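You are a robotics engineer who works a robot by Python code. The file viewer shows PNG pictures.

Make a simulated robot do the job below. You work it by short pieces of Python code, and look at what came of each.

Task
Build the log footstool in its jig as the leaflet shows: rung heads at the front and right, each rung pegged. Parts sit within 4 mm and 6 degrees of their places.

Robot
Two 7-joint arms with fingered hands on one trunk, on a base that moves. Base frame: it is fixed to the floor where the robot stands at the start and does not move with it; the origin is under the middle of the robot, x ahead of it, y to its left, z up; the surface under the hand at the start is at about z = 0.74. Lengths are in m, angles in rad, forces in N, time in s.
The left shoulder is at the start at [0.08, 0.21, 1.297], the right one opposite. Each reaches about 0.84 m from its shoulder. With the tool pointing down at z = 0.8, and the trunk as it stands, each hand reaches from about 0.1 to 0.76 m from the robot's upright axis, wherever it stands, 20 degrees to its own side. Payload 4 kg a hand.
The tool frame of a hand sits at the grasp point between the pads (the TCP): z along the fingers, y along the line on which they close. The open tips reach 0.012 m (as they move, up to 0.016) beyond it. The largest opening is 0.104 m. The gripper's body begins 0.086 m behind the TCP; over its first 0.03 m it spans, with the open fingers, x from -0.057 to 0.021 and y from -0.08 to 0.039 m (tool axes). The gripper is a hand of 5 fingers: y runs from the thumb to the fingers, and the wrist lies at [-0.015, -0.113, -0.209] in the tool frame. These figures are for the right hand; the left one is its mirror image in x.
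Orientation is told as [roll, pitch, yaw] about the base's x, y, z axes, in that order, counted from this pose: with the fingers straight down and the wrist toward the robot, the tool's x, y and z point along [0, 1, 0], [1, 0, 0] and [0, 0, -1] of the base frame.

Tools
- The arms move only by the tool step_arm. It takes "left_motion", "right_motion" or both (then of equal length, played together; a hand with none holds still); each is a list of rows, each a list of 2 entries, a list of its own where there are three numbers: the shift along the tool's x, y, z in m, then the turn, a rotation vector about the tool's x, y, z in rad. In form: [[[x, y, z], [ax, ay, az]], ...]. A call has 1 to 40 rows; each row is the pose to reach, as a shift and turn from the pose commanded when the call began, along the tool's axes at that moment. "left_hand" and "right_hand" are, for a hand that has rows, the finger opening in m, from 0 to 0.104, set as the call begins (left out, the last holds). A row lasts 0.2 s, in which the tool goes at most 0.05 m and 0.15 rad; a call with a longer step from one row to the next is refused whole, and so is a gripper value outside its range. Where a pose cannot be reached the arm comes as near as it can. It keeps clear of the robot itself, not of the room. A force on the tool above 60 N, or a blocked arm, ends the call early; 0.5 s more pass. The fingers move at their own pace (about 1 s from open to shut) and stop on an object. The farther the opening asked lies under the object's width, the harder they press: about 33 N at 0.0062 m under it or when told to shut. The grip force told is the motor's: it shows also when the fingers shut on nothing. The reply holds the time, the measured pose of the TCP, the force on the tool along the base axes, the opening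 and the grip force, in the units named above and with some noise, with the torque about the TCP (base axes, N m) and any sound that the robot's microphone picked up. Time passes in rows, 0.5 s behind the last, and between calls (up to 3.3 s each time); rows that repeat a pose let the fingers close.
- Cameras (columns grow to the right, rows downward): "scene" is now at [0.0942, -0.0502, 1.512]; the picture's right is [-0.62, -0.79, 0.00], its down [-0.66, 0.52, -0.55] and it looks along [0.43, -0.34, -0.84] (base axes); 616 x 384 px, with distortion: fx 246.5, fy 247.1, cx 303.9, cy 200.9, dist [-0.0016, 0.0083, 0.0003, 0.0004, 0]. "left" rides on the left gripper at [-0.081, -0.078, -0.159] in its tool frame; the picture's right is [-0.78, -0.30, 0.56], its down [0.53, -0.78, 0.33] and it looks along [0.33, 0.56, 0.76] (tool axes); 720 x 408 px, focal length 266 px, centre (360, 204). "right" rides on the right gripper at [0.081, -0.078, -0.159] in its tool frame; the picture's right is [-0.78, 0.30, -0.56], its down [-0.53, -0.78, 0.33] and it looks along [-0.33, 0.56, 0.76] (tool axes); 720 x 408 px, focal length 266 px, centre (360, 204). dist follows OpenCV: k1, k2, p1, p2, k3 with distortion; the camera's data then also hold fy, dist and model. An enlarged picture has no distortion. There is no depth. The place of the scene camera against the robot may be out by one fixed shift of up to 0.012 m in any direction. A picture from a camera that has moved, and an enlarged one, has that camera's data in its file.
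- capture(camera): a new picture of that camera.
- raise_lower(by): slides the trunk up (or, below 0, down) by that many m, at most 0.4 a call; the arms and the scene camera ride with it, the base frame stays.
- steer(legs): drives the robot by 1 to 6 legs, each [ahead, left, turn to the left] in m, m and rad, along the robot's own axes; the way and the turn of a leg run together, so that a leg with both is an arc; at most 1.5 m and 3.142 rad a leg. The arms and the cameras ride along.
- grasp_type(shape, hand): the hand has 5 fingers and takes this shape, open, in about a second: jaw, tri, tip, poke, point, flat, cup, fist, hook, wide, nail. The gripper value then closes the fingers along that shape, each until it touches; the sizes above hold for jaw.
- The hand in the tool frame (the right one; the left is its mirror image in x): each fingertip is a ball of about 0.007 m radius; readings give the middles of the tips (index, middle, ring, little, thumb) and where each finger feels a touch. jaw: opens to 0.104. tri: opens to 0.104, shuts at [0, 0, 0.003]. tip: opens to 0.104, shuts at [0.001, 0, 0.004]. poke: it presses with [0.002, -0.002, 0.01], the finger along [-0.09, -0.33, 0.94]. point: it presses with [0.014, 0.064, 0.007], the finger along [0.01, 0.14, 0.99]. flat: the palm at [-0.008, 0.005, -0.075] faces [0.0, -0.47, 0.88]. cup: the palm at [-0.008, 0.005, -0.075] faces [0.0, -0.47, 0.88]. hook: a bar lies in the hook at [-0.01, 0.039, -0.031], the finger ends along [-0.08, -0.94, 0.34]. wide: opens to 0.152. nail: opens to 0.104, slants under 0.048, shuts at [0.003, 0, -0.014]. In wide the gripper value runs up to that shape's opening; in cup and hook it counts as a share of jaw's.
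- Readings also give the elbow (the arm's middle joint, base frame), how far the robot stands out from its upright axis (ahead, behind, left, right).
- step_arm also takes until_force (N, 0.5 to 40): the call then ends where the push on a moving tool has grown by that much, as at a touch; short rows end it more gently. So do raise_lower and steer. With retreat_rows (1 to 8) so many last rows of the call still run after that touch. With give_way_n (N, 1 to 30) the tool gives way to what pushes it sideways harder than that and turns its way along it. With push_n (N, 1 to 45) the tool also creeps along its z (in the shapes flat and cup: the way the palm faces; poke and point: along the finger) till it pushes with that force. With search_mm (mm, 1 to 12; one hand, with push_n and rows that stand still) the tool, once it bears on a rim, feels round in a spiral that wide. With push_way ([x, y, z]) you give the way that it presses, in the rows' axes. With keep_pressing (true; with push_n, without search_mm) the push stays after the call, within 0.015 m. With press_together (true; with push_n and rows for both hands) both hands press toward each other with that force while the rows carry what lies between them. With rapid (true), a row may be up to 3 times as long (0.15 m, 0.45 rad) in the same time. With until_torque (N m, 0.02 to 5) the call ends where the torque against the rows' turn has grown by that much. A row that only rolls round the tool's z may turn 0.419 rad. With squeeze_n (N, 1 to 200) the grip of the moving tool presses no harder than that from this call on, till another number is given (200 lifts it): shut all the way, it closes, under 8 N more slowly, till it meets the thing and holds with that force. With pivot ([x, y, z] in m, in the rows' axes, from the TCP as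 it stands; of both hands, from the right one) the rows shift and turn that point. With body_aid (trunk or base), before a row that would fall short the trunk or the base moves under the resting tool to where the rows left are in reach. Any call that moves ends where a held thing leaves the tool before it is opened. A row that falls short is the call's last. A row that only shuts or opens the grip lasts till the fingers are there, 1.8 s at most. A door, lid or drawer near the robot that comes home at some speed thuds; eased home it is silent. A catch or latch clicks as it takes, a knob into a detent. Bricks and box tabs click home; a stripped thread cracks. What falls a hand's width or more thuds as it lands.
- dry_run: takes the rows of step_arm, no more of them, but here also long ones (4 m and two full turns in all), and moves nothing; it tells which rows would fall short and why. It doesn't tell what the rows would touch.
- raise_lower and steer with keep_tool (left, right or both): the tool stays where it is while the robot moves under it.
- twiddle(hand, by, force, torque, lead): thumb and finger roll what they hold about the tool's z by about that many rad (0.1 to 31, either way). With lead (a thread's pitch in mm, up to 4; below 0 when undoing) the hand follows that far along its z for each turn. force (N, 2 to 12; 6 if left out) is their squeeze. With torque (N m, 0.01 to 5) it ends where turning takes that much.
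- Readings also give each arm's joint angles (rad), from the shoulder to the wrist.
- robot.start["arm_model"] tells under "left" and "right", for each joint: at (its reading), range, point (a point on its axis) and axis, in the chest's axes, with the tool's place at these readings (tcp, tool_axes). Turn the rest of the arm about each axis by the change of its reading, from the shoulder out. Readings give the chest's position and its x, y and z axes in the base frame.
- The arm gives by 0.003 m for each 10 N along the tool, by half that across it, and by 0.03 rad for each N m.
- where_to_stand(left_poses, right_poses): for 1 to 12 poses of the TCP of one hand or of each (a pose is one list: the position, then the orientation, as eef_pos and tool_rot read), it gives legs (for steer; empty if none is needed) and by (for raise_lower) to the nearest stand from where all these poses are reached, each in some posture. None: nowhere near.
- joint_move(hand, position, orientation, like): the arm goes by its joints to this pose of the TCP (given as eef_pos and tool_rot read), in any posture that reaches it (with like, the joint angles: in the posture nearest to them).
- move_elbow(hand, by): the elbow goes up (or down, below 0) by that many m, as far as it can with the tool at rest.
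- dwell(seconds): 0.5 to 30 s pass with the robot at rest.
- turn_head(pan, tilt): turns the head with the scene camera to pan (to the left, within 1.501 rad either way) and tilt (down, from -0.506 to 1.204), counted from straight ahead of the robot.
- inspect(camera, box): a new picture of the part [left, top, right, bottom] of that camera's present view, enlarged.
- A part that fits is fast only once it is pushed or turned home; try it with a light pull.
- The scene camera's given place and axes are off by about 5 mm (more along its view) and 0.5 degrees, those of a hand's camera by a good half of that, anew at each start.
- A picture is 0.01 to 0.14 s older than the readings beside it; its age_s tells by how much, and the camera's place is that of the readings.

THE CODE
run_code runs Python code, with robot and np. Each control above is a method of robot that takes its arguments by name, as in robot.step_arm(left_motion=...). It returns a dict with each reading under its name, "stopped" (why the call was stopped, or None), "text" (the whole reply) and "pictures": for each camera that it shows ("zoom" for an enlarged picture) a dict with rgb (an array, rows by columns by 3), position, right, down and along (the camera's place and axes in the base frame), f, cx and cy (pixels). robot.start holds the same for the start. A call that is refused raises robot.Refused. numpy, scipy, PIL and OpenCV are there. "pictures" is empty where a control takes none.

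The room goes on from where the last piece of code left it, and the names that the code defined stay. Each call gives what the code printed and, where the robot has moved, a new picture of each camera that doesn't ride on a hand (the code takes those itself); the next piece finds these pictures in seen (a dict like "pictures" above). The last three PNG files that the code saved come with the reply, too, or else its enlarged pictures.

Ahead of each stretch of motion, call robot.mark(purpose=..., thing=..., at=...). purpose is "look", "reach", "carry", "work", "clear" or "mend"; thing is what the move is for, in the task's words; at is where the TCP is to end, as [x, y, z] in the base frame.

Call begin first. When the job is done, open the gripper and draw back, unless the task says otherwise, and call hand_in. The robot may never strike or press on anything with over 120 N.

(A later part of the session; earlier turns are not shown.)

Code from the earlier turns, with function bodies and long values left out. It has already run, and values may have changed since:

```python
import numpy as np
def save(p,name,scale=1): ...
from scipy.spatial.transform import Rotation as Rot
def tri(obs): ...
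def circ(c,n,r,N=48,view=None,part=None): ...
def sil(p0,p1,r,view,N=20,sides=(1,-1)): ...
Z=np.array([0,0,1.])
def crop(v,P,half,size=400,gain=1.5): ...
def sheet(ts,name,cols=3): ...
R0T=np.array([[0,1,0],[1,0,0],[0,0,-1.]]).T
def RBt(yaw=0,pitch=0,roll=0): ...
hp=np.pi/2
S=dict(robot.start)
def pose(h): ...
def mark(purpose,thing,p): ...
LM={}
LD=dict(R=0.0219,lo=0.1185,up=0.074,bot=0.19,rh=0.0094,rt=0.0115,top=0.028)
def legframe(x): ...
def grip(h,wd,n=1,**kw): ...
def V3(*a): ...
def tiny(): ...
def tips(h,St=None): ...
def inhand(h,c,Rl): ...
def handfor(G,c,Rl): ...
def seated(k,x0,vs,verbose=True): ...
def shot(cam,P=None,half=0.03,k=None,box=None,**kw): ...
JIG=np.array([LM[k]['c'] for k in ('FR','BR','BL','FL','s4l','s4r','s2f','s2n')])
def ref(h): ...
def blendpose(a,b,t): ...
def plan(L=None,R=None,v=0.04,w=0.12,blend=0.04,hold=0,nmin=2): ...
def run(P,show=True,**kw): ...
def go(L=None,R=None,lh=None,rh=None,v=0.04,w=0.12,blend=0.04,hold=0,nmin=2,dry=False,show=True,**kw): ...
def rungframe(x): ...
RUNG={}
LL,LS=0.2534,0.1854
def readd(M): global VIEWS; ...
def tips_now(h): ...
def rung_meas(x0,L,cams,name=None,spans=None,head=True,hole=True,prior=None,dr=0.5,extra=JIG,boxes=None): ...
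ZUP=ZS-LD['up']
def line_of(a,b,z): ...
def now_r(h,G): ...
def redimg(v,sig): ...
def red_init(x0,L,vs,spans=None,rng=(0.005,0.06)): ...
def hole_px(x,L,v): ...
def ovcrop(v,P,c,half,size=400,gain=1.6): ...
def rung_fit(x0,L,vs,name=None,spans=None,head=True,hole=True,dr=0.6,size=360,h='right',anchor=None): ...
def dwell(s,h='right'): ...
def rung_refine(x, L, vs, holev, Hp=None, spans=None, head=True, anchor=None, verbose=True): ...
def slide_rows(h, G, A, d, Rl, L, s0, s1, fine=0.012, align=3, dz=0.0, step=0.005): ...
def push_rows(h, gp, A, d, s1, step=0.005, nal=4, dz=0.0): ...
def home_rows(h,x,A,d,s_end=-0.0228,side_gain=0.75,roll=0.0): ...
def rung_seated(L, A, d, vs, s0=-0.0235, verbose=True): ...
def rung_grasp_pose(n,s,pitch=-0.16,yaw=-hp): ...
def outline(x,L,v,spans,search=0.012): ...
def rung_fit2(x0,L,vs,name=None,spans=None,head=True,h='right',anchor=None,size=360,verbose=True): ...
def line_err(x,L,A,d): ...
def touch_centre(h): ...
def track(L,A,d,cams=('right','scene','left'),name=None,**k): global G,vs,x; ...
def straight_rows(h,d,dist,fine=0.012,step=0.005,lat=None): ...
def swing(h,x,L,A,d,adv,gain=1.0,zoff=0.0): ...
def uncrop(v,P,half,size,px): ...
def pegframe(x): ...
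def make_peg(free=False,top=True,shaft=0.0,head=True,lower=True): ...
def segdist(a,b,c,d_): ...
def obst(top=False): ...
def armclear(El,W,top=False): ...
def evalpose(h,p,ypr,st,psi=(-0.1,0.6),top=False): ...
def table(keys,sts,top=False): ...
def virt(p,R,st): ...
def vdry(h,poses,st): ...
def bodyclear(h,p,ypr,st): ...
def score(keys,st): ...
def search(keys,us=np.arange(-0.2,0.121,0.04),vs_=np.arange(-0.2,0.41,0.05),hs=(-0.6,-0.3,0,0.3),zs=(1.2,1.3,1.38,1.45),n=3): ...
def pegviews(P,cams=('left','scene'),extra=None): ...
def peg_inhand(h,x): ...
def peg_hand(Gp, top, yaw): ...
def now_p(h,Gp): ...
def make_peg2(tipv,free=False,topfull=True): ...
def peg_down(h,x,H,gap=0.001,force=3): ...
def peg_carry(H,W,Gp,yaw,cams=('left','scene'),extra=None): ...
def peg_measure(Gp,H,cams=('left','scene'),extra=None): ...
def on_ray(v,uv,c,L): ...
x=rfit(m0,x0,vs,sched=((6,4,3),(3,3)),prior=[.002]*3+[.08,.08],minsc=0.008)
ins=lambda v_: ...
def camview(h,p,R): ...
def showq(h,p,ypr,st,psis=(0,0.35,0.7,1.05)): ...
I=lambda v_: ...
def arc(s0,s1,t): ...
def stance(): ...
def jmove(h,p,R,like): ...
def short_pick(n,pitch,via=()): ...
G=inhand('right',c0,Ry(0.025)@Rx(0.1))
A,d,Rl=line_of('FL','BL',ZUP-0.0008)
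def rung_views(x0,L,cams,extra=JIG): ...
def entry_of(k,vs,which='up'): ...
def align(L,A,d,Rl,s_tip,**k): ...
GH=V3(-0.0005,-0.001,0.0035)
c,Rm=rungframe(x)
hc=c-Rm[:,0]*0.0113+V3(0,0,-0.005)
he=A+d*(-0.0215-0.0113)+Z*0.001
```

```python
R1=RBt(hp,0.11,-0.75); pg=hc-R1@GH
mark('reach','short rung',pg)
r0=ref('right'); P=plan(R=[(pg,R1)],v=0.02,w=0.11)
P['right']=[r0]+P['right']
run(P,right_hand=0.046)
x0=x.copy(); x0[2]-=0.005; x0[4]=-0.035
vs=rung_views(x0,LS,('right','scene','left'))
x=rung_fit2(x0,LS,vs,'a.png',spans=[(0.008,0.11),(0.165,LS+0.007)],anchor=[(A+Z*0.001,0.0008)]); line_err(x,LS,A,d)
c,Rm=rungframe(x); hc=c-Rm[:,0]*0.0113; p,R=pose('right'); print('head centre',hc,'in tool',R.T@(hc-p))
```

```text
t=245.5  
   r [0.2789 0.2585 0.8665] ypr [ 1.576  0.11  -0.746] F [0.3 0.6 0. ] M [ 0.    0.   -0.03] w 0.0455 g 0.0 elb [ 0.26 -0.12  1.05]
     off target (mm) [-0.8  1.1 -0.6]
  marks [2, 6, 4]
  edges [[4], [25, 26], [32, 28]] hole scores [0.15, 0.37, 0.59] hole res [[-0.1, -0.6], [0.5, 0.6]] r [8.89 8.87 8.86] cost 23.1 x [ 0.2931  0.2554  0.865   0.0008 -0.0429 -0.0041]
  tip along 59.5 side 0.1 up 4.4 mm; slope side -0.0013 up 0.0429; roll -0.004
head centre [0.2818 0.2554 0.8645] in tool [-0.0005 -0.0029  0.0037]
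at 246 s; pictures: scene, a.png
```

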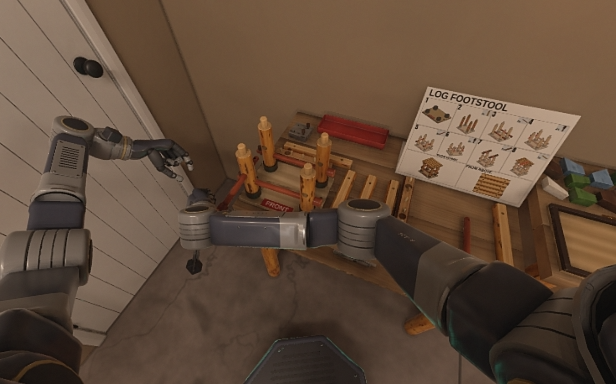

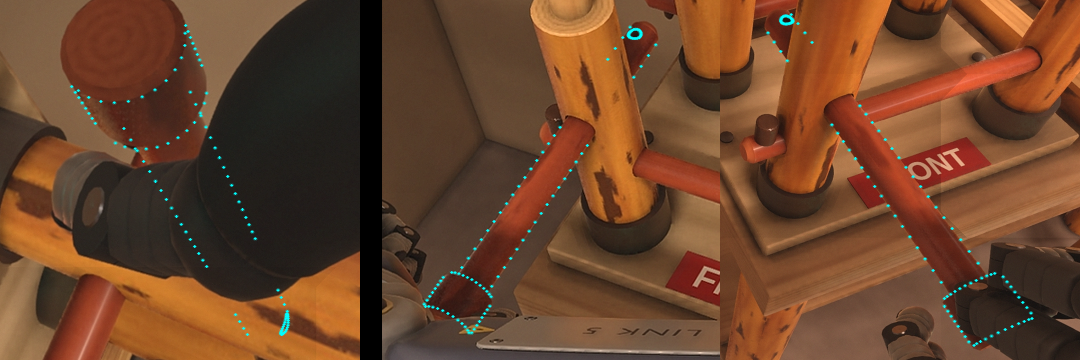

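```python
p,R=pose('right'); r0=ref('right'); pg=hc-R@GH+(r0[0]-p)*0.5
run({'right':[(pg,r0[1])]*2},right_hand=0.034,squeeze_n=10)
grip('right',0.0,squeeze_n=10); print(S.get('right_touch'))
G=inhand('right',*rungframe(x))
e,a=track(LS,A,d,name='a.png',spans=[(0.008,0.11),(0.165,LS+0.007)],anchor=[(A+Z*0.001,0.0008)])
```

```text
t=246.4  
   r [0.2784 0.2554 0.8675] ypr [ 1.575  0.11  -0.743] F [ 0.2 -0.4 -0.2] M [-0.04  0.03  0.  ] w 0.0332 g 0.0 elb [ 0.26 -0.12  1.05]
     off target (mm) [-0.9 -0.9  0.8]
t=247.3  {'right_mean force': [-0.2, 0.03, -0.34], 'right_touch': [[0.0071, 0.0143, 0.0018], [-0.0088, 0.0135, 0.0036], None, None, [0.0004, -0.0137, 0.0015]]}
   r [0.2786 0.2554 0.8675] ypr [ 1.575  0.11  -0.743] F [ 0.1 -0.3  0.5] M [-0.02 -0.01  0.03] w 0.025 g 8.1 elb [ 0.26 -0.12  1.05]
[[0.0071, 0.0143, 0.0018], [-0.0088, 0.0135, 0.0036], None, None, [0.0004, -0.0137, 0.0015]]
  marks [2, 6, 4]
  edges [[], [23, 19], [29, 28]] hole scores [0.15, 0.37, 0.58] hole res [[0.0, -0.5], [0.3, 0.7]] r [8.9  8.83 8.84] cost 12.1 x [ 0.293   0.2555  0.8653 -0.0029 -0.0402  0.0073]
  tip along 59.4 side -0.4 up 4.1 mm; slope side -0.0049 up 0.0402; roll 0.007
  in hand: yaw -0.011 pitch 0.647 at [0.0018 0.0004 0.0021] g 8.1 w 0.025
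at 247 s; pictures: scene, a.png
```

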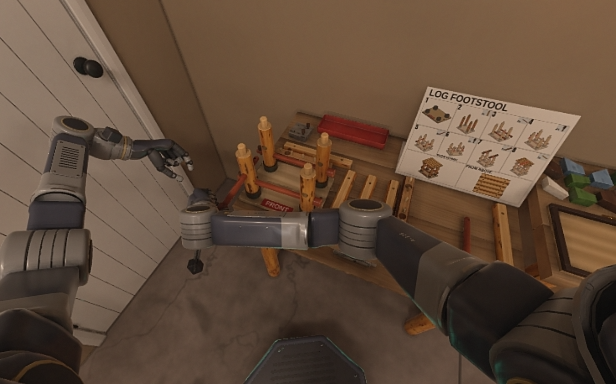

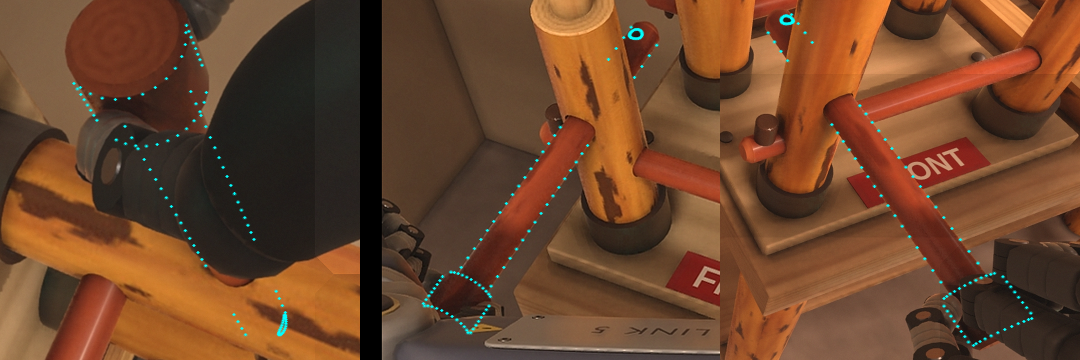

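```python
A,d,Rl=line_of('FL','BL',ZUP+0.0004)
def adv_rows(h,x,L,A,d,adv,nal=4,step=0.005,zoff=0.0,gain=1.0):
    r0=ref(h); p1,R1=swing(h,x,L,A,d,0.0,gain=gain,zoff=zoff); ss=[0.001,0.003,0.006]
    while ss[-1]<adv-0.004-1e-6: ss.append(min(adv-0.004,ss[-1]+step))
    ss+= [adv-0.0012,adv]; out=[]
    for i,s in enumerate(ss):
        b=blendpose(r0,(p1,R1),min(1,(i+1)/nal)); out.append((b[0]+d*s,b[1]))
    return out
rows=adv_rows('right',x,LS,A,d,0.103-0.0594); print(len(rows),rows[-1][0]-rows[0][0]); mark('carry','short rung',rows[-1][0])
run({'right':rows},until_force=4)
e,a=track(LS,A,d,name='a.png',spans=[(0.008,0.066),(0.12,LS+0.007)],anchor=[(A,0.0008)])
xl,ml=seated('BL',[0,0,0.9439,0,0,0.01],vs[1:])
```

```text
12 [ 0.0426 -0.0007  0.0056]
t=250.0  {'right_touch': [[0.007, 0.0132, 0.0018], [-0.0077, 0.0125, 0.0037], None, None, [-0.0008, -0.013, 0.0017]]}
   r [0.3236 0.2543 0.8745] ypr [ 1.582  0.109 -0.701] F [-0.5  0.2 -0.6] M [ 0.05 -0.03  0.  ] w 0.0238 g 9.2 elb [ 0.27 -0.14  1.06]
     off target (mm) [ 1.2 -0.6 -0.1]
  marks [2, 5, 3]
  edges [[], [24, 21], [25, 17]] hole scores [0.03, 0.25, 0.36] hole res [[0.0, -0.0]] r [8.9  8.54 8.91] cost 22.9 x [ 0.3369  0.2549  0.8722  0.0035  0.0196 -0.0124]
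  tip along 103.4 side 0.1 up -1.9 mm; slope side 0.0014 up -0.0196; roll -0.012
  in hand: yaw -0.006 pitch 0.660 at [0.0013 0.0008 0.0014] g 9.2 w 0.0238
  inliers [(74, 176), (66, 176)]
  seated BL [0.5637 0.256  0.9447 0.0004 0.0056 0.0027] shift [-0.      0.0006]
at 250 s; pictures: scene, a.png
```

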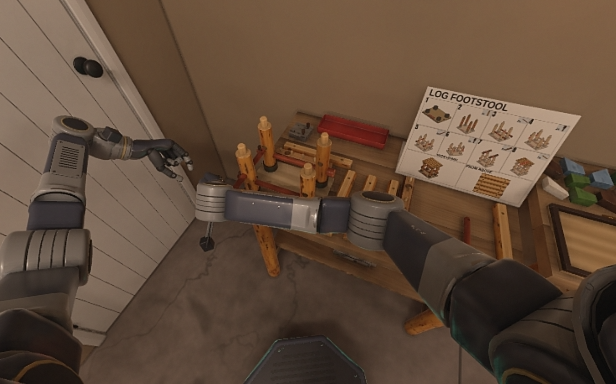

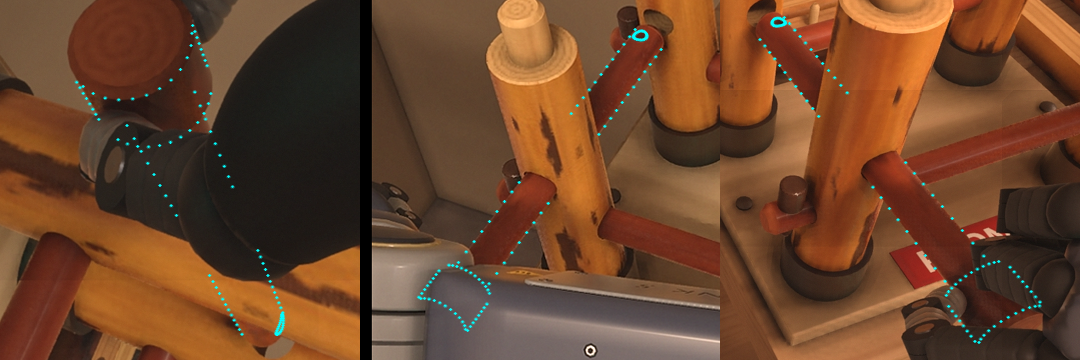

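```python
Bc=V3(*LM['BL']['c'][:2],ZUP+0.0004)
def rimpts(Bc,d,R=0.022,rh=0.0098,N=32):
    t=np.linspace(0,2*np.pi,N,endpoint=False); s=np.cross(Z,d); y=rh*np.cos(t); z=rh*np.sin(t)
    return Bc+np.outer(-np.sqrt(R*R-y*y),d)+np.outer(y,s)+np.outer(z,Z)
c,Rm=rungframe(x); tp=c+Rm[:,0]*(LS+0.012)
Pp=np.vstack([rimpts(Bc,d),circ(tp,Rm[:,0],0.0088,N=24)[0]])
sheet([crop(v,Bc-d*0.024,0.025,450,2.0) for v in vs]+[ovcrop(v,Pp,Bc-d*0.024,0.025,450,2.0) for v in vs],'a.png')
```

```text
at 250 s; pictures: a.png
```

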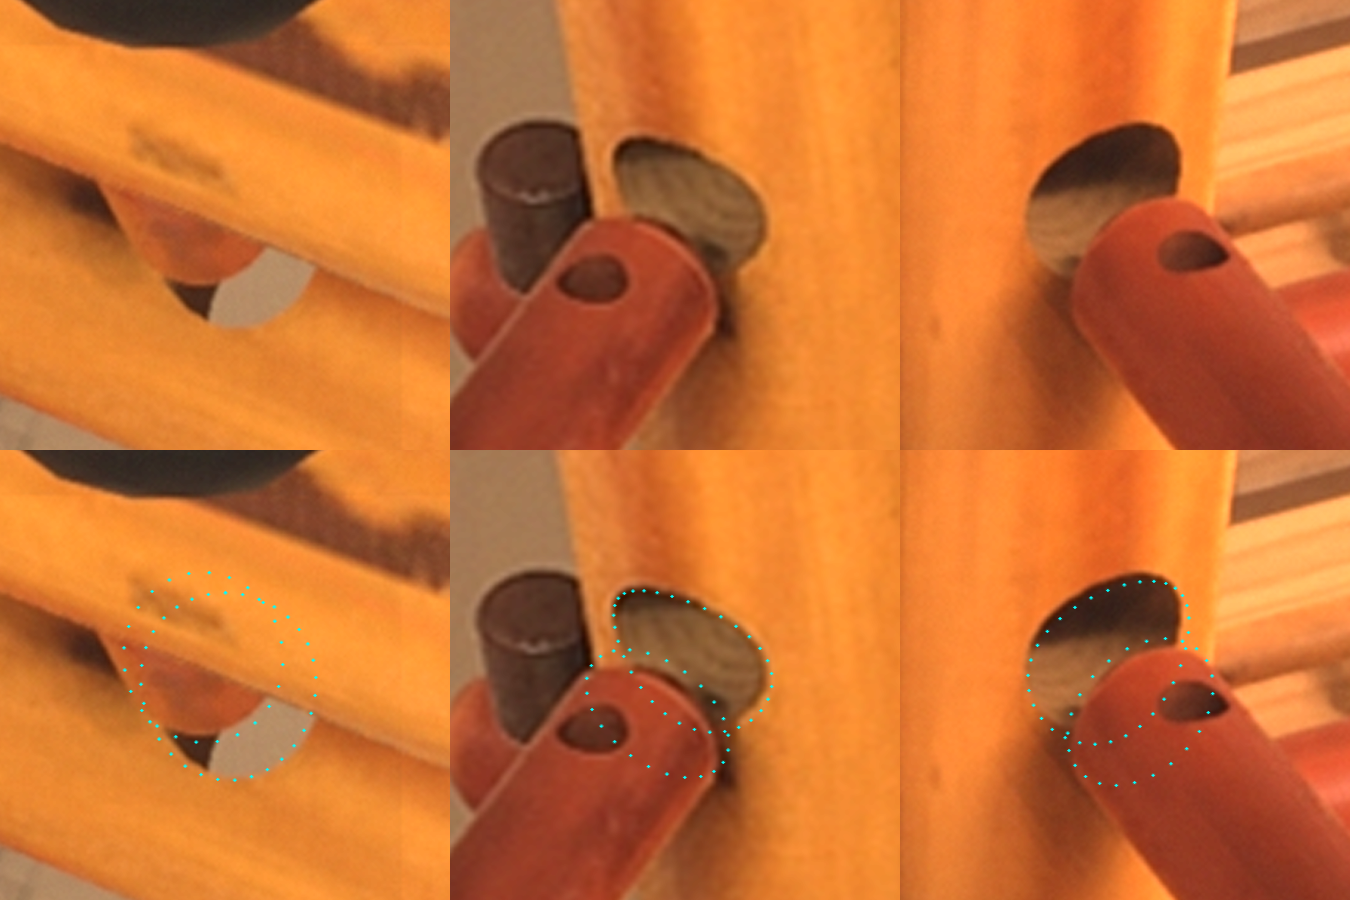

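```python
p1,R1=swing('right',x,LS,A,d,0.003,zoff=0.0004); go(R=[(p1,R1)],v=0.004,w=0.02,nmin=3)
e,a=track(LS,A,d,spans=[(0.008,0.063),(0.117,LS+0.007)],anchor=[(A,0.0008)])
def tipsheet(Bc,L,name='a.png',cams=(0,1,2)):
    c,Rm=rungframe(x); tp=c+Rm[:,0]*(L+0.011)
    Pp=np.vstack([rimpts(Bc,d),circ(tp,Rm[:,0],0.0088,N=24)[0]])
    sheet([crop(vs[i],Bc-d*0.024,0.025,400,2.0) for i in cams]+[ovcrop(vs[i],Pp,Bc-d*0.024,0.025,400,2.0) for i in cams],name,cols=len(cams))
tipsheet(Bc,LS)
```

```text
t=251.0  {'right_touch': [[0.0068, 0.0123, 0.0019], [-0.0082, 0.013, 0.0043], None, None, [-0.0007, -0.0136, 0.0016]]}
   r [0.3258 0.2561 0.8715] ypr [ 1.581  0.111 -0.718] F [1.3 0.7 0.4] M [-0.   -0.03 -0.01] w 0.0238 g 8.2 elb [ 0.27 -0.13  1.06]
     off target (mm) [-0.2  1.5 -0.6]
  marks [2, 6, 3]
  edges [[], [22, 25], [28, 18]] hole scores [0.02, 0.25, 0.36] hole res [[0.0, -0.0]] r [8.9  8.67 8.85] cost 10.2 x [0.3399 0.2549 0.8699 0.0059 0.0017 0.0138]
  tip along 106.4 side 0.6 up -0.7 mm; slope side 0.0038 up -0.0017; roll 0.014
  in hand: yaw -0.004 pitch 0.660 at [ 0.0011 -0.0011  0.0013] g 8.2 w 0.0238
at 251 s; pictures: scene, a.png
```

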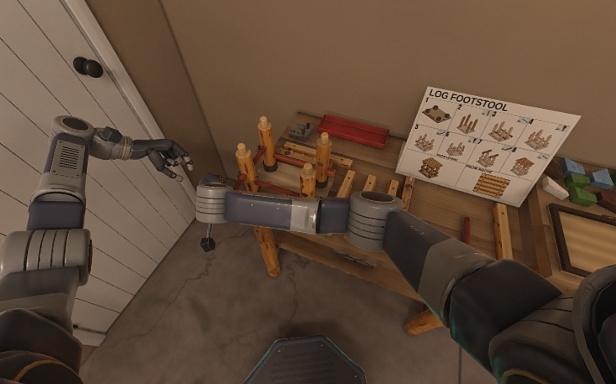

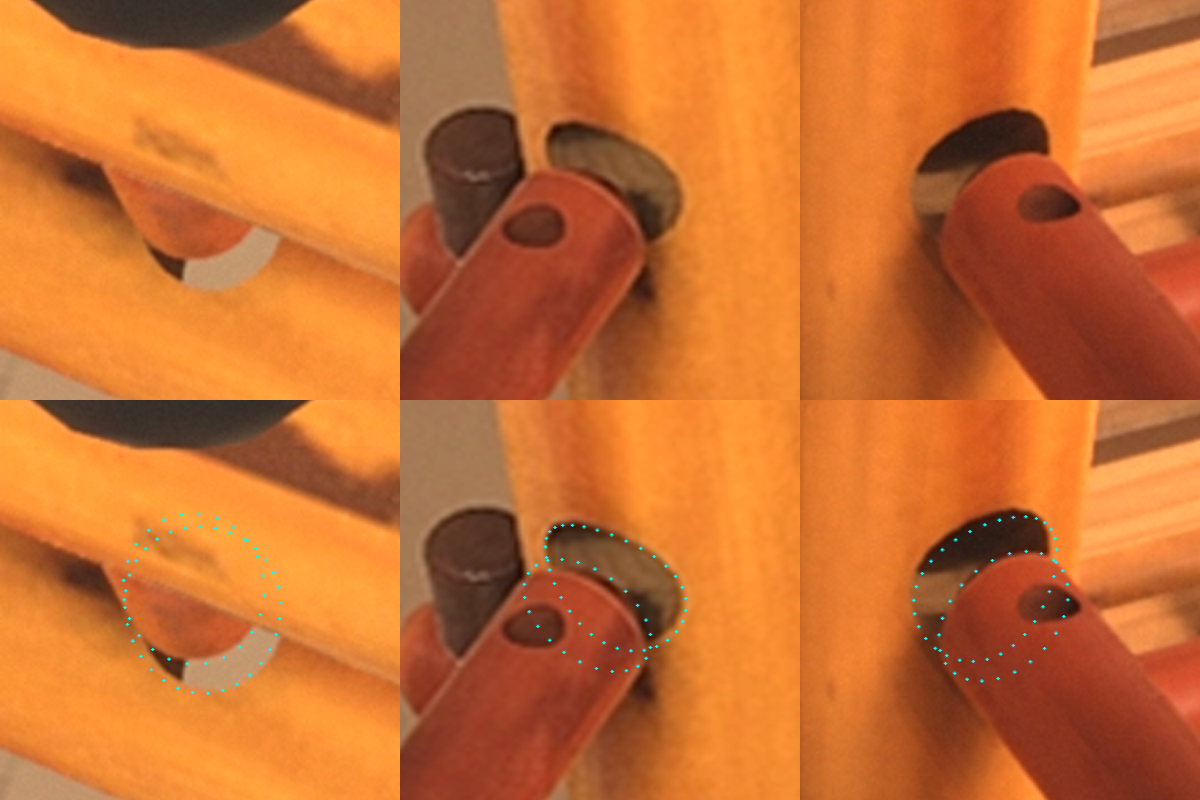

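```python
def home2(h,x,L,A,d,s_end=-0.0228,zoff=0.0004,gain=1.0,roll=0.0):
    r0=ref(h); p1,R1=swing(h,x,L,A,d,0.0,gain=gain,zoff=zoff); c,Rm=rungframe(x); tot=s_end-(c-A)@d
    hc=c-Rm[:,0]*0.0113; D=Rot.from_rotvec(d*roll).as_matrix(); p1=hc+D@(p1-hc); R1=D@R1
    ss=[0.0005,0.002,0.0045,0.007,0.0095,0.012]; ss+=list(np.linspace(0.012,tot-0.004,int(np.ceil((tot-0.016)/0.005))+1)[1:])+[tot-0.0015,tot]
    return [(blendpose(r0,(p1,R1),min(1,(i+1)/2))[0]+d*s,blendpose(r0,(p1,R1),min(1,(i+1)/2))[1]) for i,s in enumerate(ss)]
rows=home2('right',x,LS,A,d); print(len(rows),rows[-1][0]); mark('work','short rung',rows[-1][0])
r=run({'right':rows},until_force=4)
x=now_r('right',G); line_err(x,LS,A,d); print('face',(x[:3]-A)@d)
vs=rung_views(x,LS,('right','scene','left'))
c,Rm=rungframe(x)
sheet([crop(v,c,0.04,400,2.0) for v in vs]+[crop(v,c+Rm[:,0]*(LS-0.03),0.05,400,2.0) for v in vs],'a.png')
```

```text
19 [0.394  0.2561 0.8707]
t=255.2  {'right_touch': [[0.0072, 0.0135, 0.002], [-0.0076, 0.0129, 0.004], None, None, [-0.0011, -0.0131, 0.002]]}
   r [0.3944 0.2552 0.8714] ypr [ 1.582  0.11  -0.727] F [0.1 0.2 0.5] M [-0.01  0.01 -0.01] w 0.0238 g 8.4 elb [ 0.29 -0.14  1.07]
     off target (mm) [ 0.4 -0.9  0.7]
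  tip along 175.1 side -0.0 up 1.1 mm; slope side 0.0058 up 0.0072; roll 0.015
face -0.022318074525032344
  marks [1, 7, 2]
at 255 s; pictures: scene, a.png
```

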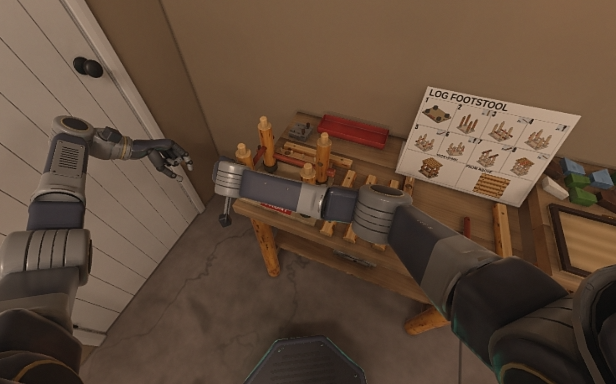

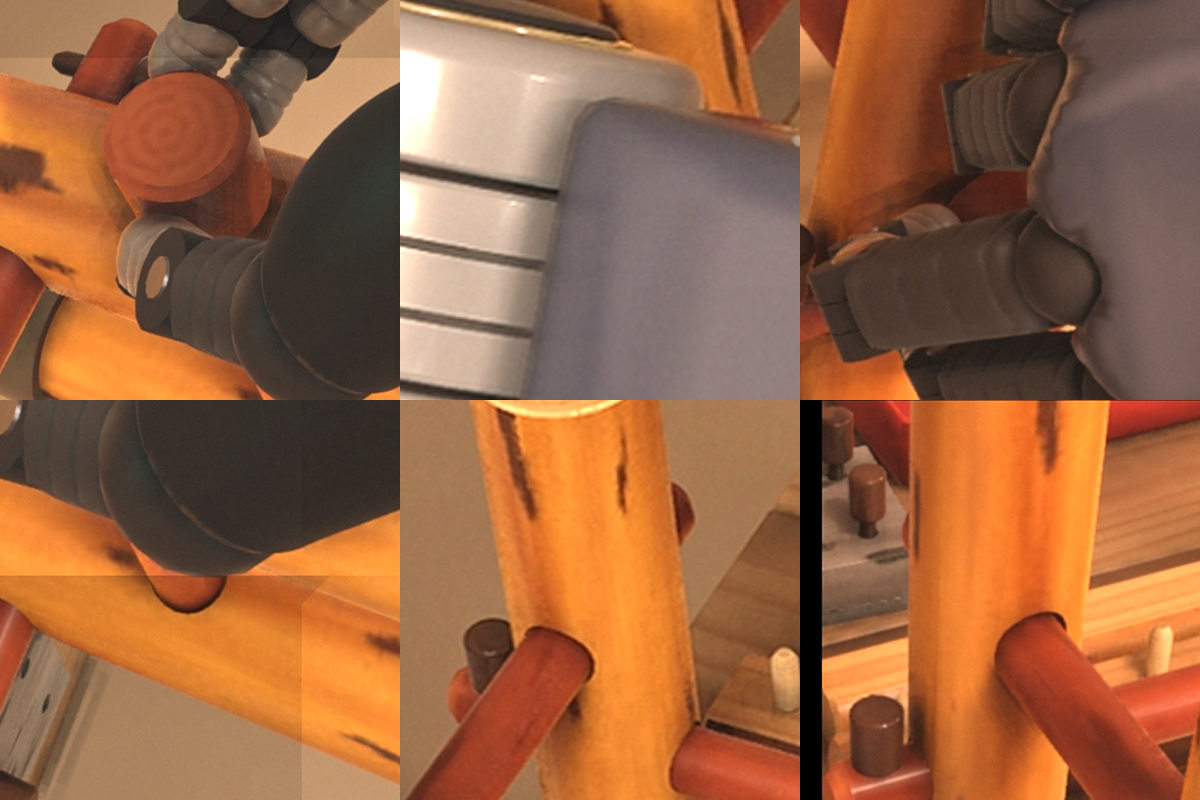

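```python
r0=ref('right'); mark('work','short rung',r0[0]+d*0.0016)
r=run({'right':[(r0[0]+d*s,r0[1]) for s in (0.0006,0.0012,0.0016)]},until_force=2.5)
x=now_r('right',G); print('face',(x[:3]-A)@d)
vs=rung_views(x,LS,('right','scene','left'))
c,Rm=rungframe(x); Pp=np.vstack([circ(c+Rm[:,0]*(LS+0.0137),Rm[:,0],0.0075,N=24)[0],circ(c,Rm[:,0],0.0139,N=32)[0],circ(c-Rm[:,0]*0.0227,Rm[:,0],0.0139,N=32)[0]])
sheet([ovcrop(vs[0],Pp,c,0.03,450,2.0)]+[ovcrop(v,Pp,c+Rm[:,0]*(LS),0.03,450,2.0) for v in vs[1:]],'a.png')
```

```text
t=256.1  {'right_touch': [[0.0074, 0.0126, 0.0019], [-0.0085, 0.0126, 0.0037], None, None, [-0.0015, -0.0138, 0.0022]]}
   r [0.3954 0.2562 0.8709] ypr [ 1.581  0.111 -0.727] F [ 0.4 -1.   0. ] M [-0.02 -0.01 -0.02] w 0.0238 g 9.0 elb [ 0.29 -0.14  1.07]
     off target (mm) [-0.4  0.5 -0.1]
face -0.021339078748173836
  marks [2, 7, 2]
at 256 s; pictures: scene, a.png
```

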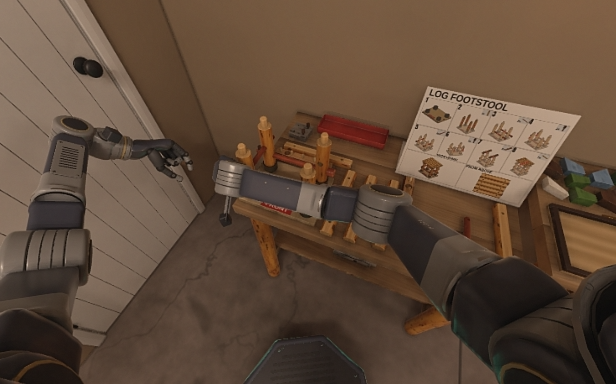

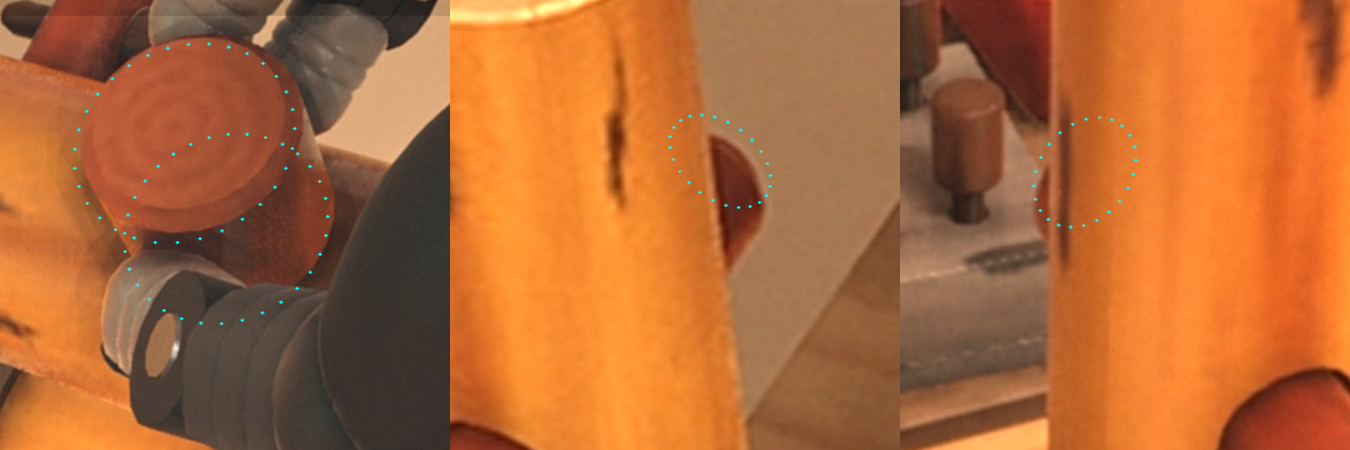

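```python
print(LD)
def legpts(k,dx=0,dy=0):
    c=V3(*LM[k]['c'][:2],0)+V3(dx,dy,0)
    return np.vstack([circ(c+Z*0.9443,Z,0.0215,N=32)[0],circ(c+Z*0.972,Z,0.0105,N=20)[0]])
Pf=V3(*LM['FL']['c'][:2],0.955); Pb=V3(*LM['BL']['c'][:2],0.955)
v1=shot('scene',np.vstack([Pf,Pb,JIG]),k=6,verbose=False); v2=shot('left',np.vstack([Pf,Pb,JIG]),k=4,verbose=False)
sheet([ovcrop(v,legpts(k),P_,0.04,400,2.0) for v in (v1,v2) for k,P_ in (('FL',Pf),('BL',Pb))],'a.png',cols=4)
```

```text
{'R': 0.022, 'lo': 0.1187, 'up': 0.074, 'bot': 0.191, 'rh': 0.0093, 'rt': 0.0108, 'top': 0.028}
at 256 s; pictures: a.png
```

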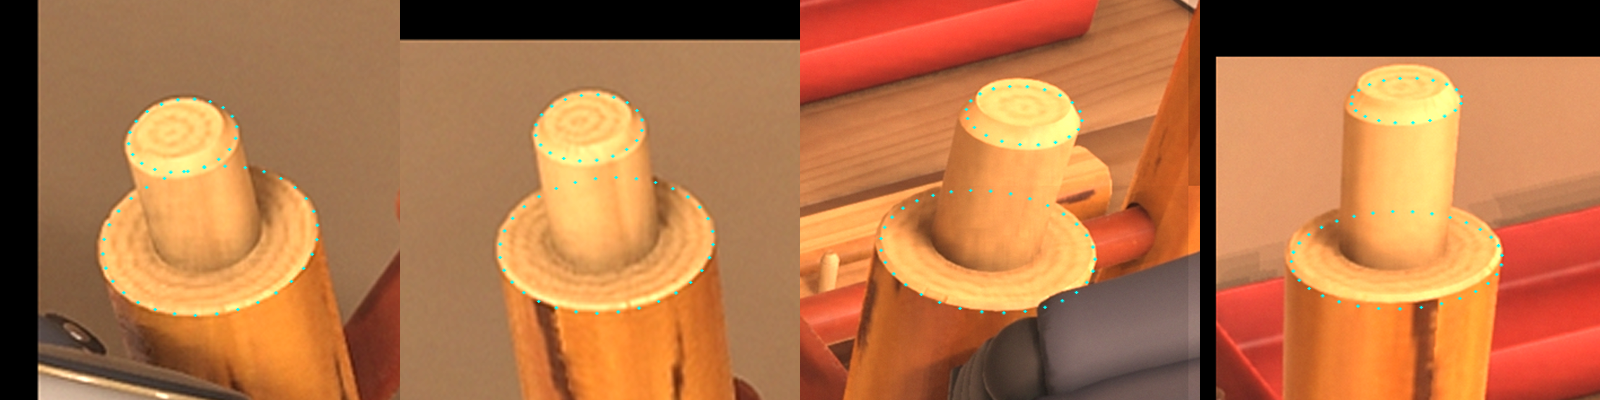

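```python
print(RUNG['r4'],LM['r4']); print(S['right_joint angles'])
c,Rm=rungframe(RUNG['r4']); ax=c+Rm[:,0]*0.052; Rg=RBt(hp,0,0); pg=V3(ax[0],ax[1],0.7555)
p,R=pose('right')
via=[(p+V3(-0.04,0,0.035),R,0.02),(V3(0.32,0.05,0.92),RBt(hp,0.05,-0.45),0.08),(V3(0.42,-0.36,0.88),Rg,0.08)]
go(R=via+[(pg+Z*0.06,Rg,0.02),(pg,Rg)],dry=True)
showq('right',pg,(hp,0,0),stance())
tiny()
```

```text
[ 0.4139 -0.442   0.7527 -0.0004  0.0284  0.    ] {'c': array([ 0.5998, -0.4414,  0.7588]), 'r': [0.0037], 'curve': <function <lambda> at 0x7f22f0fac4a0>}
[-0.257, 1.033, -1.229, 0.902, 0.223, -0.941, -0.009]
dry 24 rows: every row is in reach
right 
   psi 0 [ 1.07  0.66  0.    0.81  0.54 -1.81 -2.11] [ 0.23 -0.39  0.98] 0.19
   psi 0.35 [ 1.28  0.69 -0.49  0.81  0.89 -1.72 -2.01] [ 0.21 -0.43  0.98] 0.28
   psi 0.7 [ 1.44  0.78 -0.93  0.81  1.21 -1.61 -1.94] [ 0.19 -0.47  1.  ] 0.4
   psi 1.05 [ 1.52  0.9  -1.3   0.81  1.54 -1.47 -1.91] [ 0.19 -0.51  1.04] 0.35
at 256 s; pictures: scene, t.png
```

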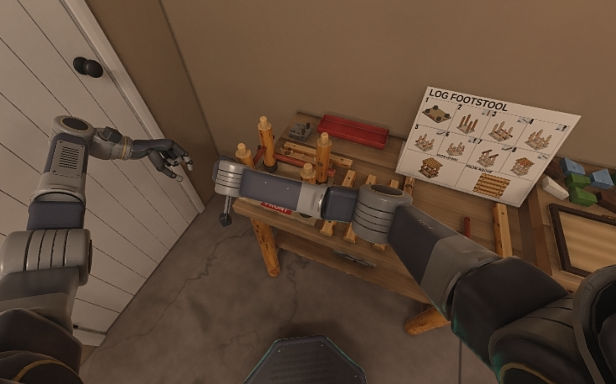

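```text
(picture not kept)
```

```python
r0=ref('right'); mark('clear','short rung',r0[0]+V3(-0.03,0,0.005))
pb=r0[0]+V3(-0.03,0,0.006)
run({'right':[r0,(r0[0]-d*0.004,r0[1]),(r0[0]+V3(-0.016,0,0.002),r0[1]),(pb,r0[1])]},right_hand=0.037)
v3s=rung_views(x,LS,('right','scene','left'))
LM['r4']['gone']=True
via=[(V3(0.325,0.2,0.91),RBt(hp,0.08,-0.62),0.04),(V3(0.325,0.02,0.92),RBt(hp,0.05,-0.42),0.08),(V3(0.45,-0.3,0.88),RBt(hp,0,-0.05),0.08)]
ax=short_pick('r4',0,via); print(S['right_joint angles'])
vh=shot('right',box=[100,40,560,408],verbose=False); sheet([crop(vh,pose('right')[0],0.05,600,1.8),crop(v3s[0],V3(0.40,0.2553,0.87),0.04,600,1.8)],'a.png')
```

```text
t=258.1  
   r [0.3654 0.2552 0.876 ] ypr [ 1.582  0.109 -0.727] F [ 0.6  0.5 -0.1] M [-0.01 -0.02  0.02] w 0.0367 g 0.1 elb [ 0.28 -0.14  1.06]
     off target (mm) [-0.2 -0.7 -1. ]
  marks [2, 5, 1]
t=264.2  
   r [ 0.4634 -0.4402  0.7763] ypr [ 1.571  0.001 -0.007] F [ 0.1 -0.2 -0.4] M [0.01 0.   0.02] w 0.0367 g 0.1 elb [ 0.18 -0.52  1.04]
     off target (mm) [-2.5  0.4  0.8]
  inliers [(60, 70)]
seen off by -0.00015272974541197248
t=265.8  
   r [ 0.4655 -0.4401  0.7582] ypr [ 1.571 -0.001 -0.007] F [ 0.2 -0.7 -0.1] M [ 0.01 -0.02  0.  ] w 0.0266 g 0.2 elb [ 0.19 -0.51  1.04]
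     off target (mm) [-1.   0.8  2.7]
axis in tool [-0.0004 -0.0017  0.0064]
[1.546, 0.908, -1.339, 0.85, 1.56, -1.459, -1.89]
at 266 s; pictures: scene, a.png
```

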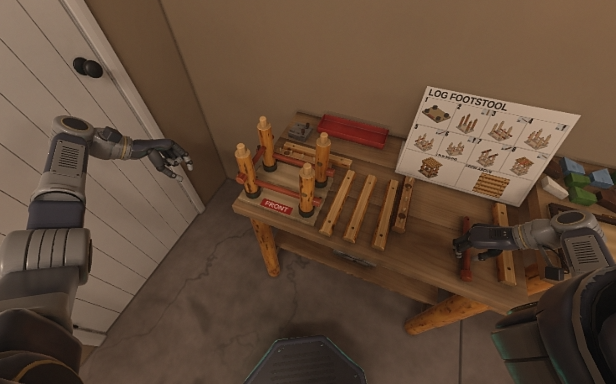

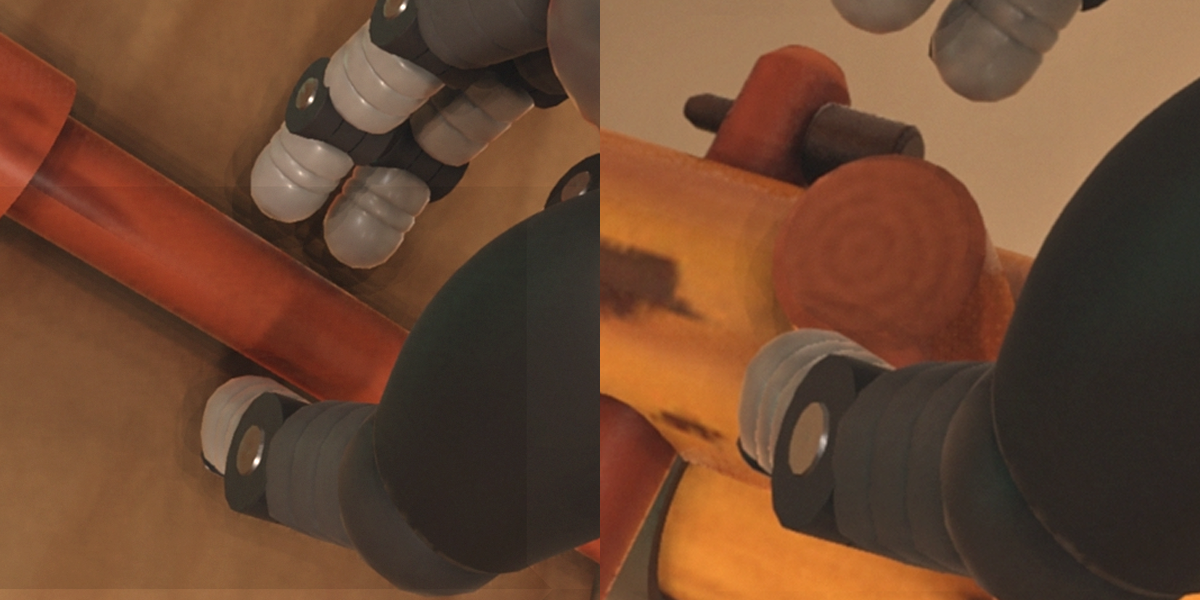

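```python
p,R=pose('right'); r0=ref('right'); pg=V3(r0[0][0],p[1]-0.0004,0.7545)
run({'right':[(pg,r0[1])]*2},until_force=3); p,R=pose('right'); print('axis in tool',R.T@(V3(ax[0],ax[1],0.7518)-p))
if p[2]<0.7568:
    grip('right',0.0,squeeze_n=12); print(touch_centre('right'))
tiny()
```

```text
t=266.4  
   r [ 0.4645 -0.4403  0.7549] ypr [ 1.571 -0.001 -0.007] F [-0.2 -0.9  0.5] M [0.06 0.02 0.02] w 0.0266 g 0.0 elb [ 0.19 -0.51  1.04]
     off target (mm) [-1.5  0.2  0.4]
axis in tool [-0.0014 -0.0013  0.0031]
t=267.5  {'right_mean force': [-0.18, -0.05, -0.01], 'right_touch': [[0.0087, 0.008, 0.0034], [-0.0092, 0.0078, 0.0042], None, None, [0.0008, -0.0103, 0.003]]}
   r [ 0.4645 -0.4405  0.7549] ypr [ 1.571  0.001 -0.007] F [ 0.8  0.1 -0.5] M [-0.02 -0.01  0.01] w 0.0113 g 11.3 elb [ 0.19 -0.51  1.04]
[ 0.0003 -0.0012  0.0034]
at 268 s; pictures: scene, t.png
```

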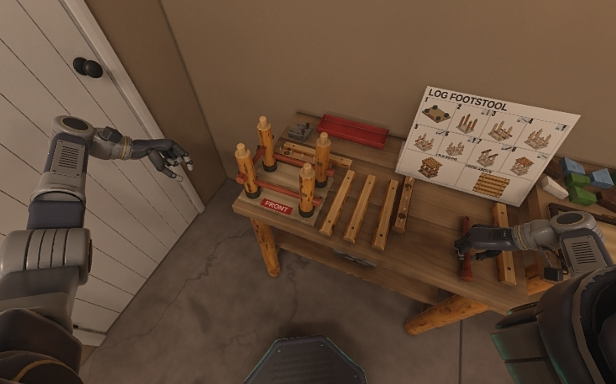

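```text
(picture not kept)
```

```python
A,d,Rl=line_of('FR','BR',ZUP+0.0004)
x=np.array(RUNG['r4'],float); x[1]=pose('right')[0][1]-0.0012; G=inhand('right',*rungframe(x)); print(G)
pt,Rt=handfor(G,A+d*(-0.04-LS-0.012),Rl); print(pt,Rot.from_matrix(Rt@R0T.T).as_euler('ZYX'))
p,R=pose('right')
W=[(p+Z*0.06,R,0.03),(V3(0.37,-0.22,0.845),Rt,0.08),(V3(0.245,-0.04,0.87),Rt,0.04),(pt,Rt)]
go(R=W+[(pt+d*0.1,Rt)],dry=True)
for w in W[1:]: print(w[0]); showq('right',w[0],(hp,0,0),stance(),psis=(0.35,0.7,1.05))
print(robot.start['arm_model']['right'].keys() if isinstance(robot.start['arm_model']['right'],dict) else robot.start['arm_model']['right'])
print([j['range'] for j in robot.start['arm_model']['right']['joints']] if 'joints' in robot.start['arm_model']['right'] else '')
tiny()
```

```text
(array([ 0.0507, -0.0012,  0.0019]), array([[-0.9994, -0.0006, -0.0354],
       [-0.0006,  1.    , -0.001 ],
       [ 0.0354, -0.001 , -0.9994]]))
[0.2448 0.0557 0.874 ] [ 1.5747  0.001  -0.0354]
dry 21 rows: every row is in reach
right 
[ 0.37  -0.22   0.845]
   psi 0.35 [ 1.59  0.32 -1.19  1.79  0.96 -1.73 -1.23] [ 0.11 -0.39  0.94] 0.28
   psi 0.7 [ 1.72  0.59 -1.53  1.79  1.18 -1.49 -1.1 ] [ 0.13 -0.47  0.98] 0.15
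   psi 1.05 [ 1.7   0.86 -1.73  1.79  1.39 -1.23 -1.02] [ 0.15 -0.52  1.03] 0.17
[ 0.245 -0.04   0.87 ]
   psi 0.35 [ 1.4   0.3  -1.8   2.08  0.63 -1.42 -0.48] [ 0.13 -0.39  0.94] 0.47
   psi 0.7 [ 1.23  0.59 -1.83  2.08  0.75 -1.23 -0.25] [ 0.2  -0.43  0.98] 0.49
   psi 1.05 [ 1.1   0.88 -1.91  2.08  0.82 -1.01 -0.01] [ 0.27 -0.45  1.04] 0.49
[0.2448 0.0557 0.874 ]
   psi 0.35 [ 0.42  0.36 -1.07  1.84  0.53 -1.38 -0.28] [ 0.19 -0.31  0.94] 0.63
   psi 0.7 [ 0.6   0.62 -1.44  1.84  0.68 -1.22 -0.05] [ 0.26 -0.34  0.98] 0.72
   psi 1.05 [ 0.61  0.9  -1.66  1.84  0.79 -1.03  0.18] [ 0.32 -0.35  1.04] 0.72
dict_keys(['at', 'range', 'point', 'axis', 'slides', 'tcp', 'tool_axes'])
at 268 s; pictures: scene, t.png
```

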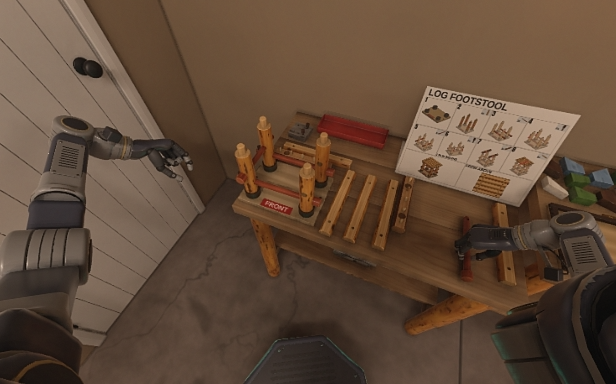

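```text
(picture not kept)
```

```python
mark('carry','short rung',pt)
go(R=W,v=0.03); print(S['right_joint angles'])
e,a=track(LS,A,d,name='a.png',spans=[(0.008,0.035),(0.07,LS+0.007)],anchor=None)
xl,ml=seated('FR',[0,0,0.9439,0,0,0.02],vs[1:])
```

```text
t=273.4  {'right_touch': [[0.0084, 0.0081, 0.0032], [-0.0094, 0.008, 0.0035], None, None, [0.0, -0.0099, 0.003]]}
   r [0.247  0.0562 0.8739] ypr [ 1.571  0.    -0.029] F [ 0.  -0.4 -0.2] M [-0.02  0.01 -0.02] w 0.0093 g 12.5 elb [ 0.21 -0.33  0.96]
     off target (mm) [ 2.2  0.4 -0.1]
[0.553, 0.464, -1.293, 1.864, 0.564, -1.312, -0.175]
  marks [0, 6, 4]
  edges [[15, 17], [8, 7], [39, 26]] hole scores [0.04, 0.14, 0.5] hole res [[0.0, -0.0]] r [8.69 8.66 8.89] cost 62.3 x [ 0.196   0.0537  0.8732  0.0097  0.0054 -0.0444]
  tip along -38.2 side 0.6 up 1.8 mm; slope side 0.0064 up -0.0054; roll -0.044
  in hand: yaw 0.010 pitch 0.034 at [ 0.     -0.0019  0.001 ] g 12.5 w 0.0093
  inliers [(112, 144), (77, 176)]
  seated FR [ 0.4319  0.0553  0.9448  0.0025 -0.0018  0.0183] shift [0.0006 0.0007]
at 273 s; pictures: scene, a.png
```

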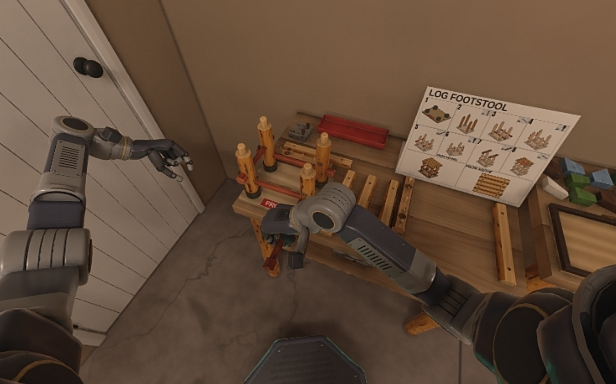

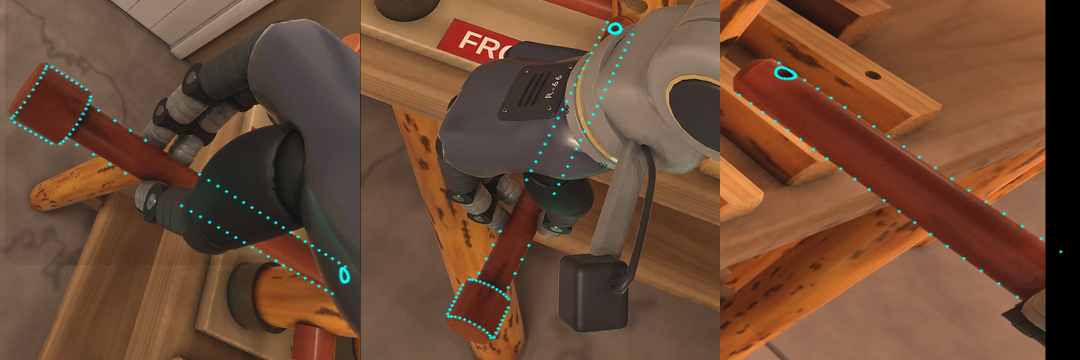

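```python
def rimpts(Bc,d,R=0.022,rh=0.0095,N=32):
    t=np.linspace(0,2*np.pi,N,endpoint=False); s=np.cross(Z,d); y=rh*np.cos(t); z=rh*np.sin(t)
    return Bc+np.outer(-np.sqrt(R*R-y*y),d)+np.outer(y,s)+np.outer(z,Z)
c_,Rg_=legframe(xl); hF=c_-Rg_[:,2]*0.074; print(hF,A)
c,Rm=rungframe(x); tp=c+Rm[:,0]*(LS+0.0105)
Pp=np.vstack([rimpts(hF,Rg_[:,0]),circ(tp,Rm[:,0],0.0088,N=24)[0],sil(tp-Rm[:,0]*0.04,tp,0.0088,vs[2],8)[0]])
sheet([crop(v,hF-d*0.032,0.035,450,2.0) for v in vs]+[ovcrop(v,Pp,hF-d*0.032,0.035,450,2.0) for v in vs],'a.png')
```

```text
[0.432  0.0555 0.8708] [0.4316 0.0551 0.8703]
at 273 s; pictures: a.png
```

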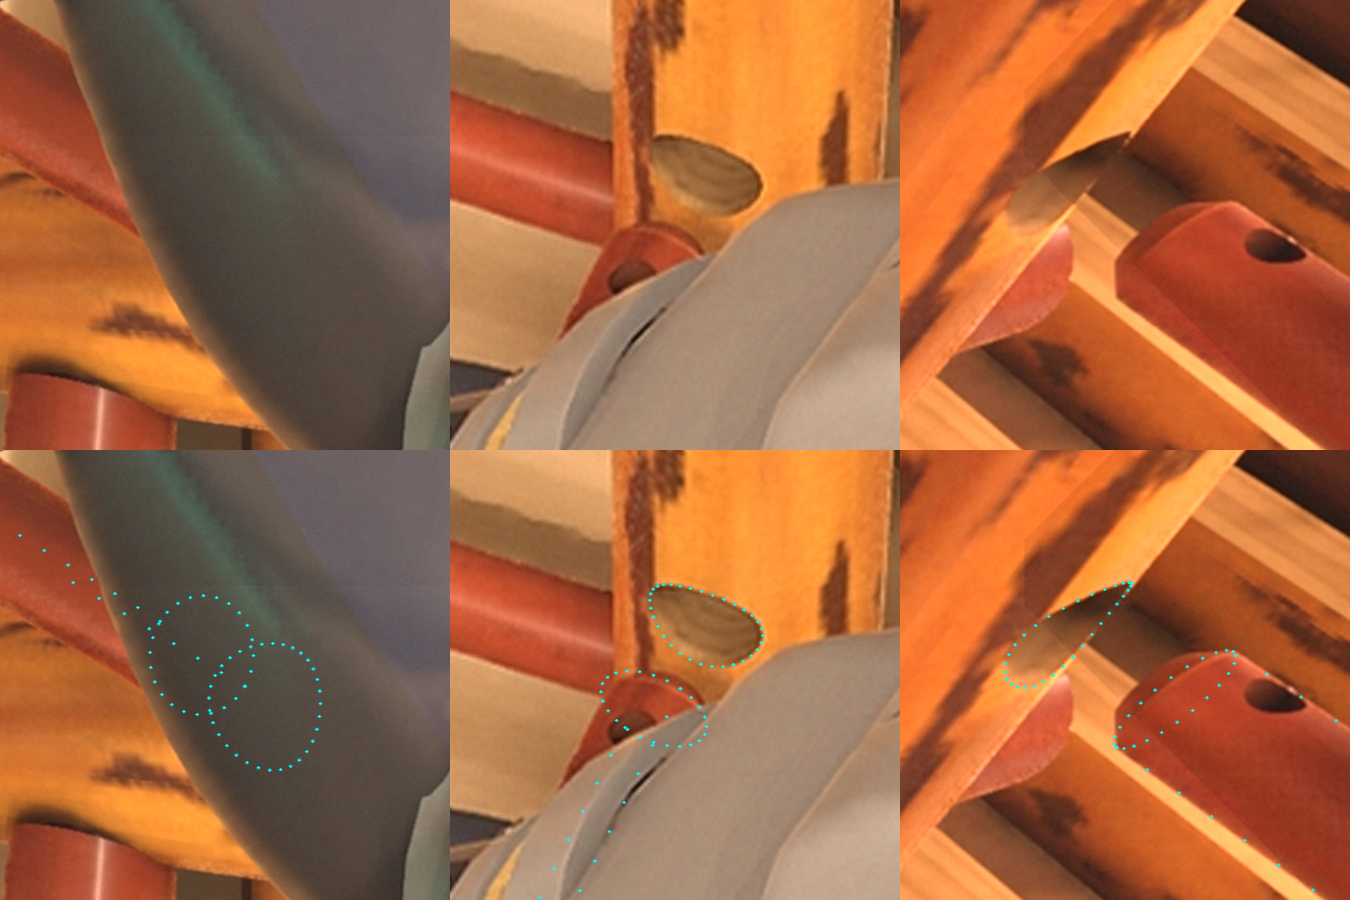

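```python
Cc=hF-d*0.032
u1=uncrop(vs[1],Cc,0.035,450,(182.5,277.5)); u2=uncrop(vs[2],Cc,0.035,450,(375.5,246))
Ph,er=tri([(vs[1],*u1),(vs[2],*u2)]); print(Ph,er, 'model',c+Rm[:,0]*LS+Rm[:,2]*0.0086)
```

```text
[0.3819 0.0549 0.8803] [0.0001 0.0001] model [0.3814 0.0559 0.8808]
at 273 s; pictures: none, as the robot has not moved
```

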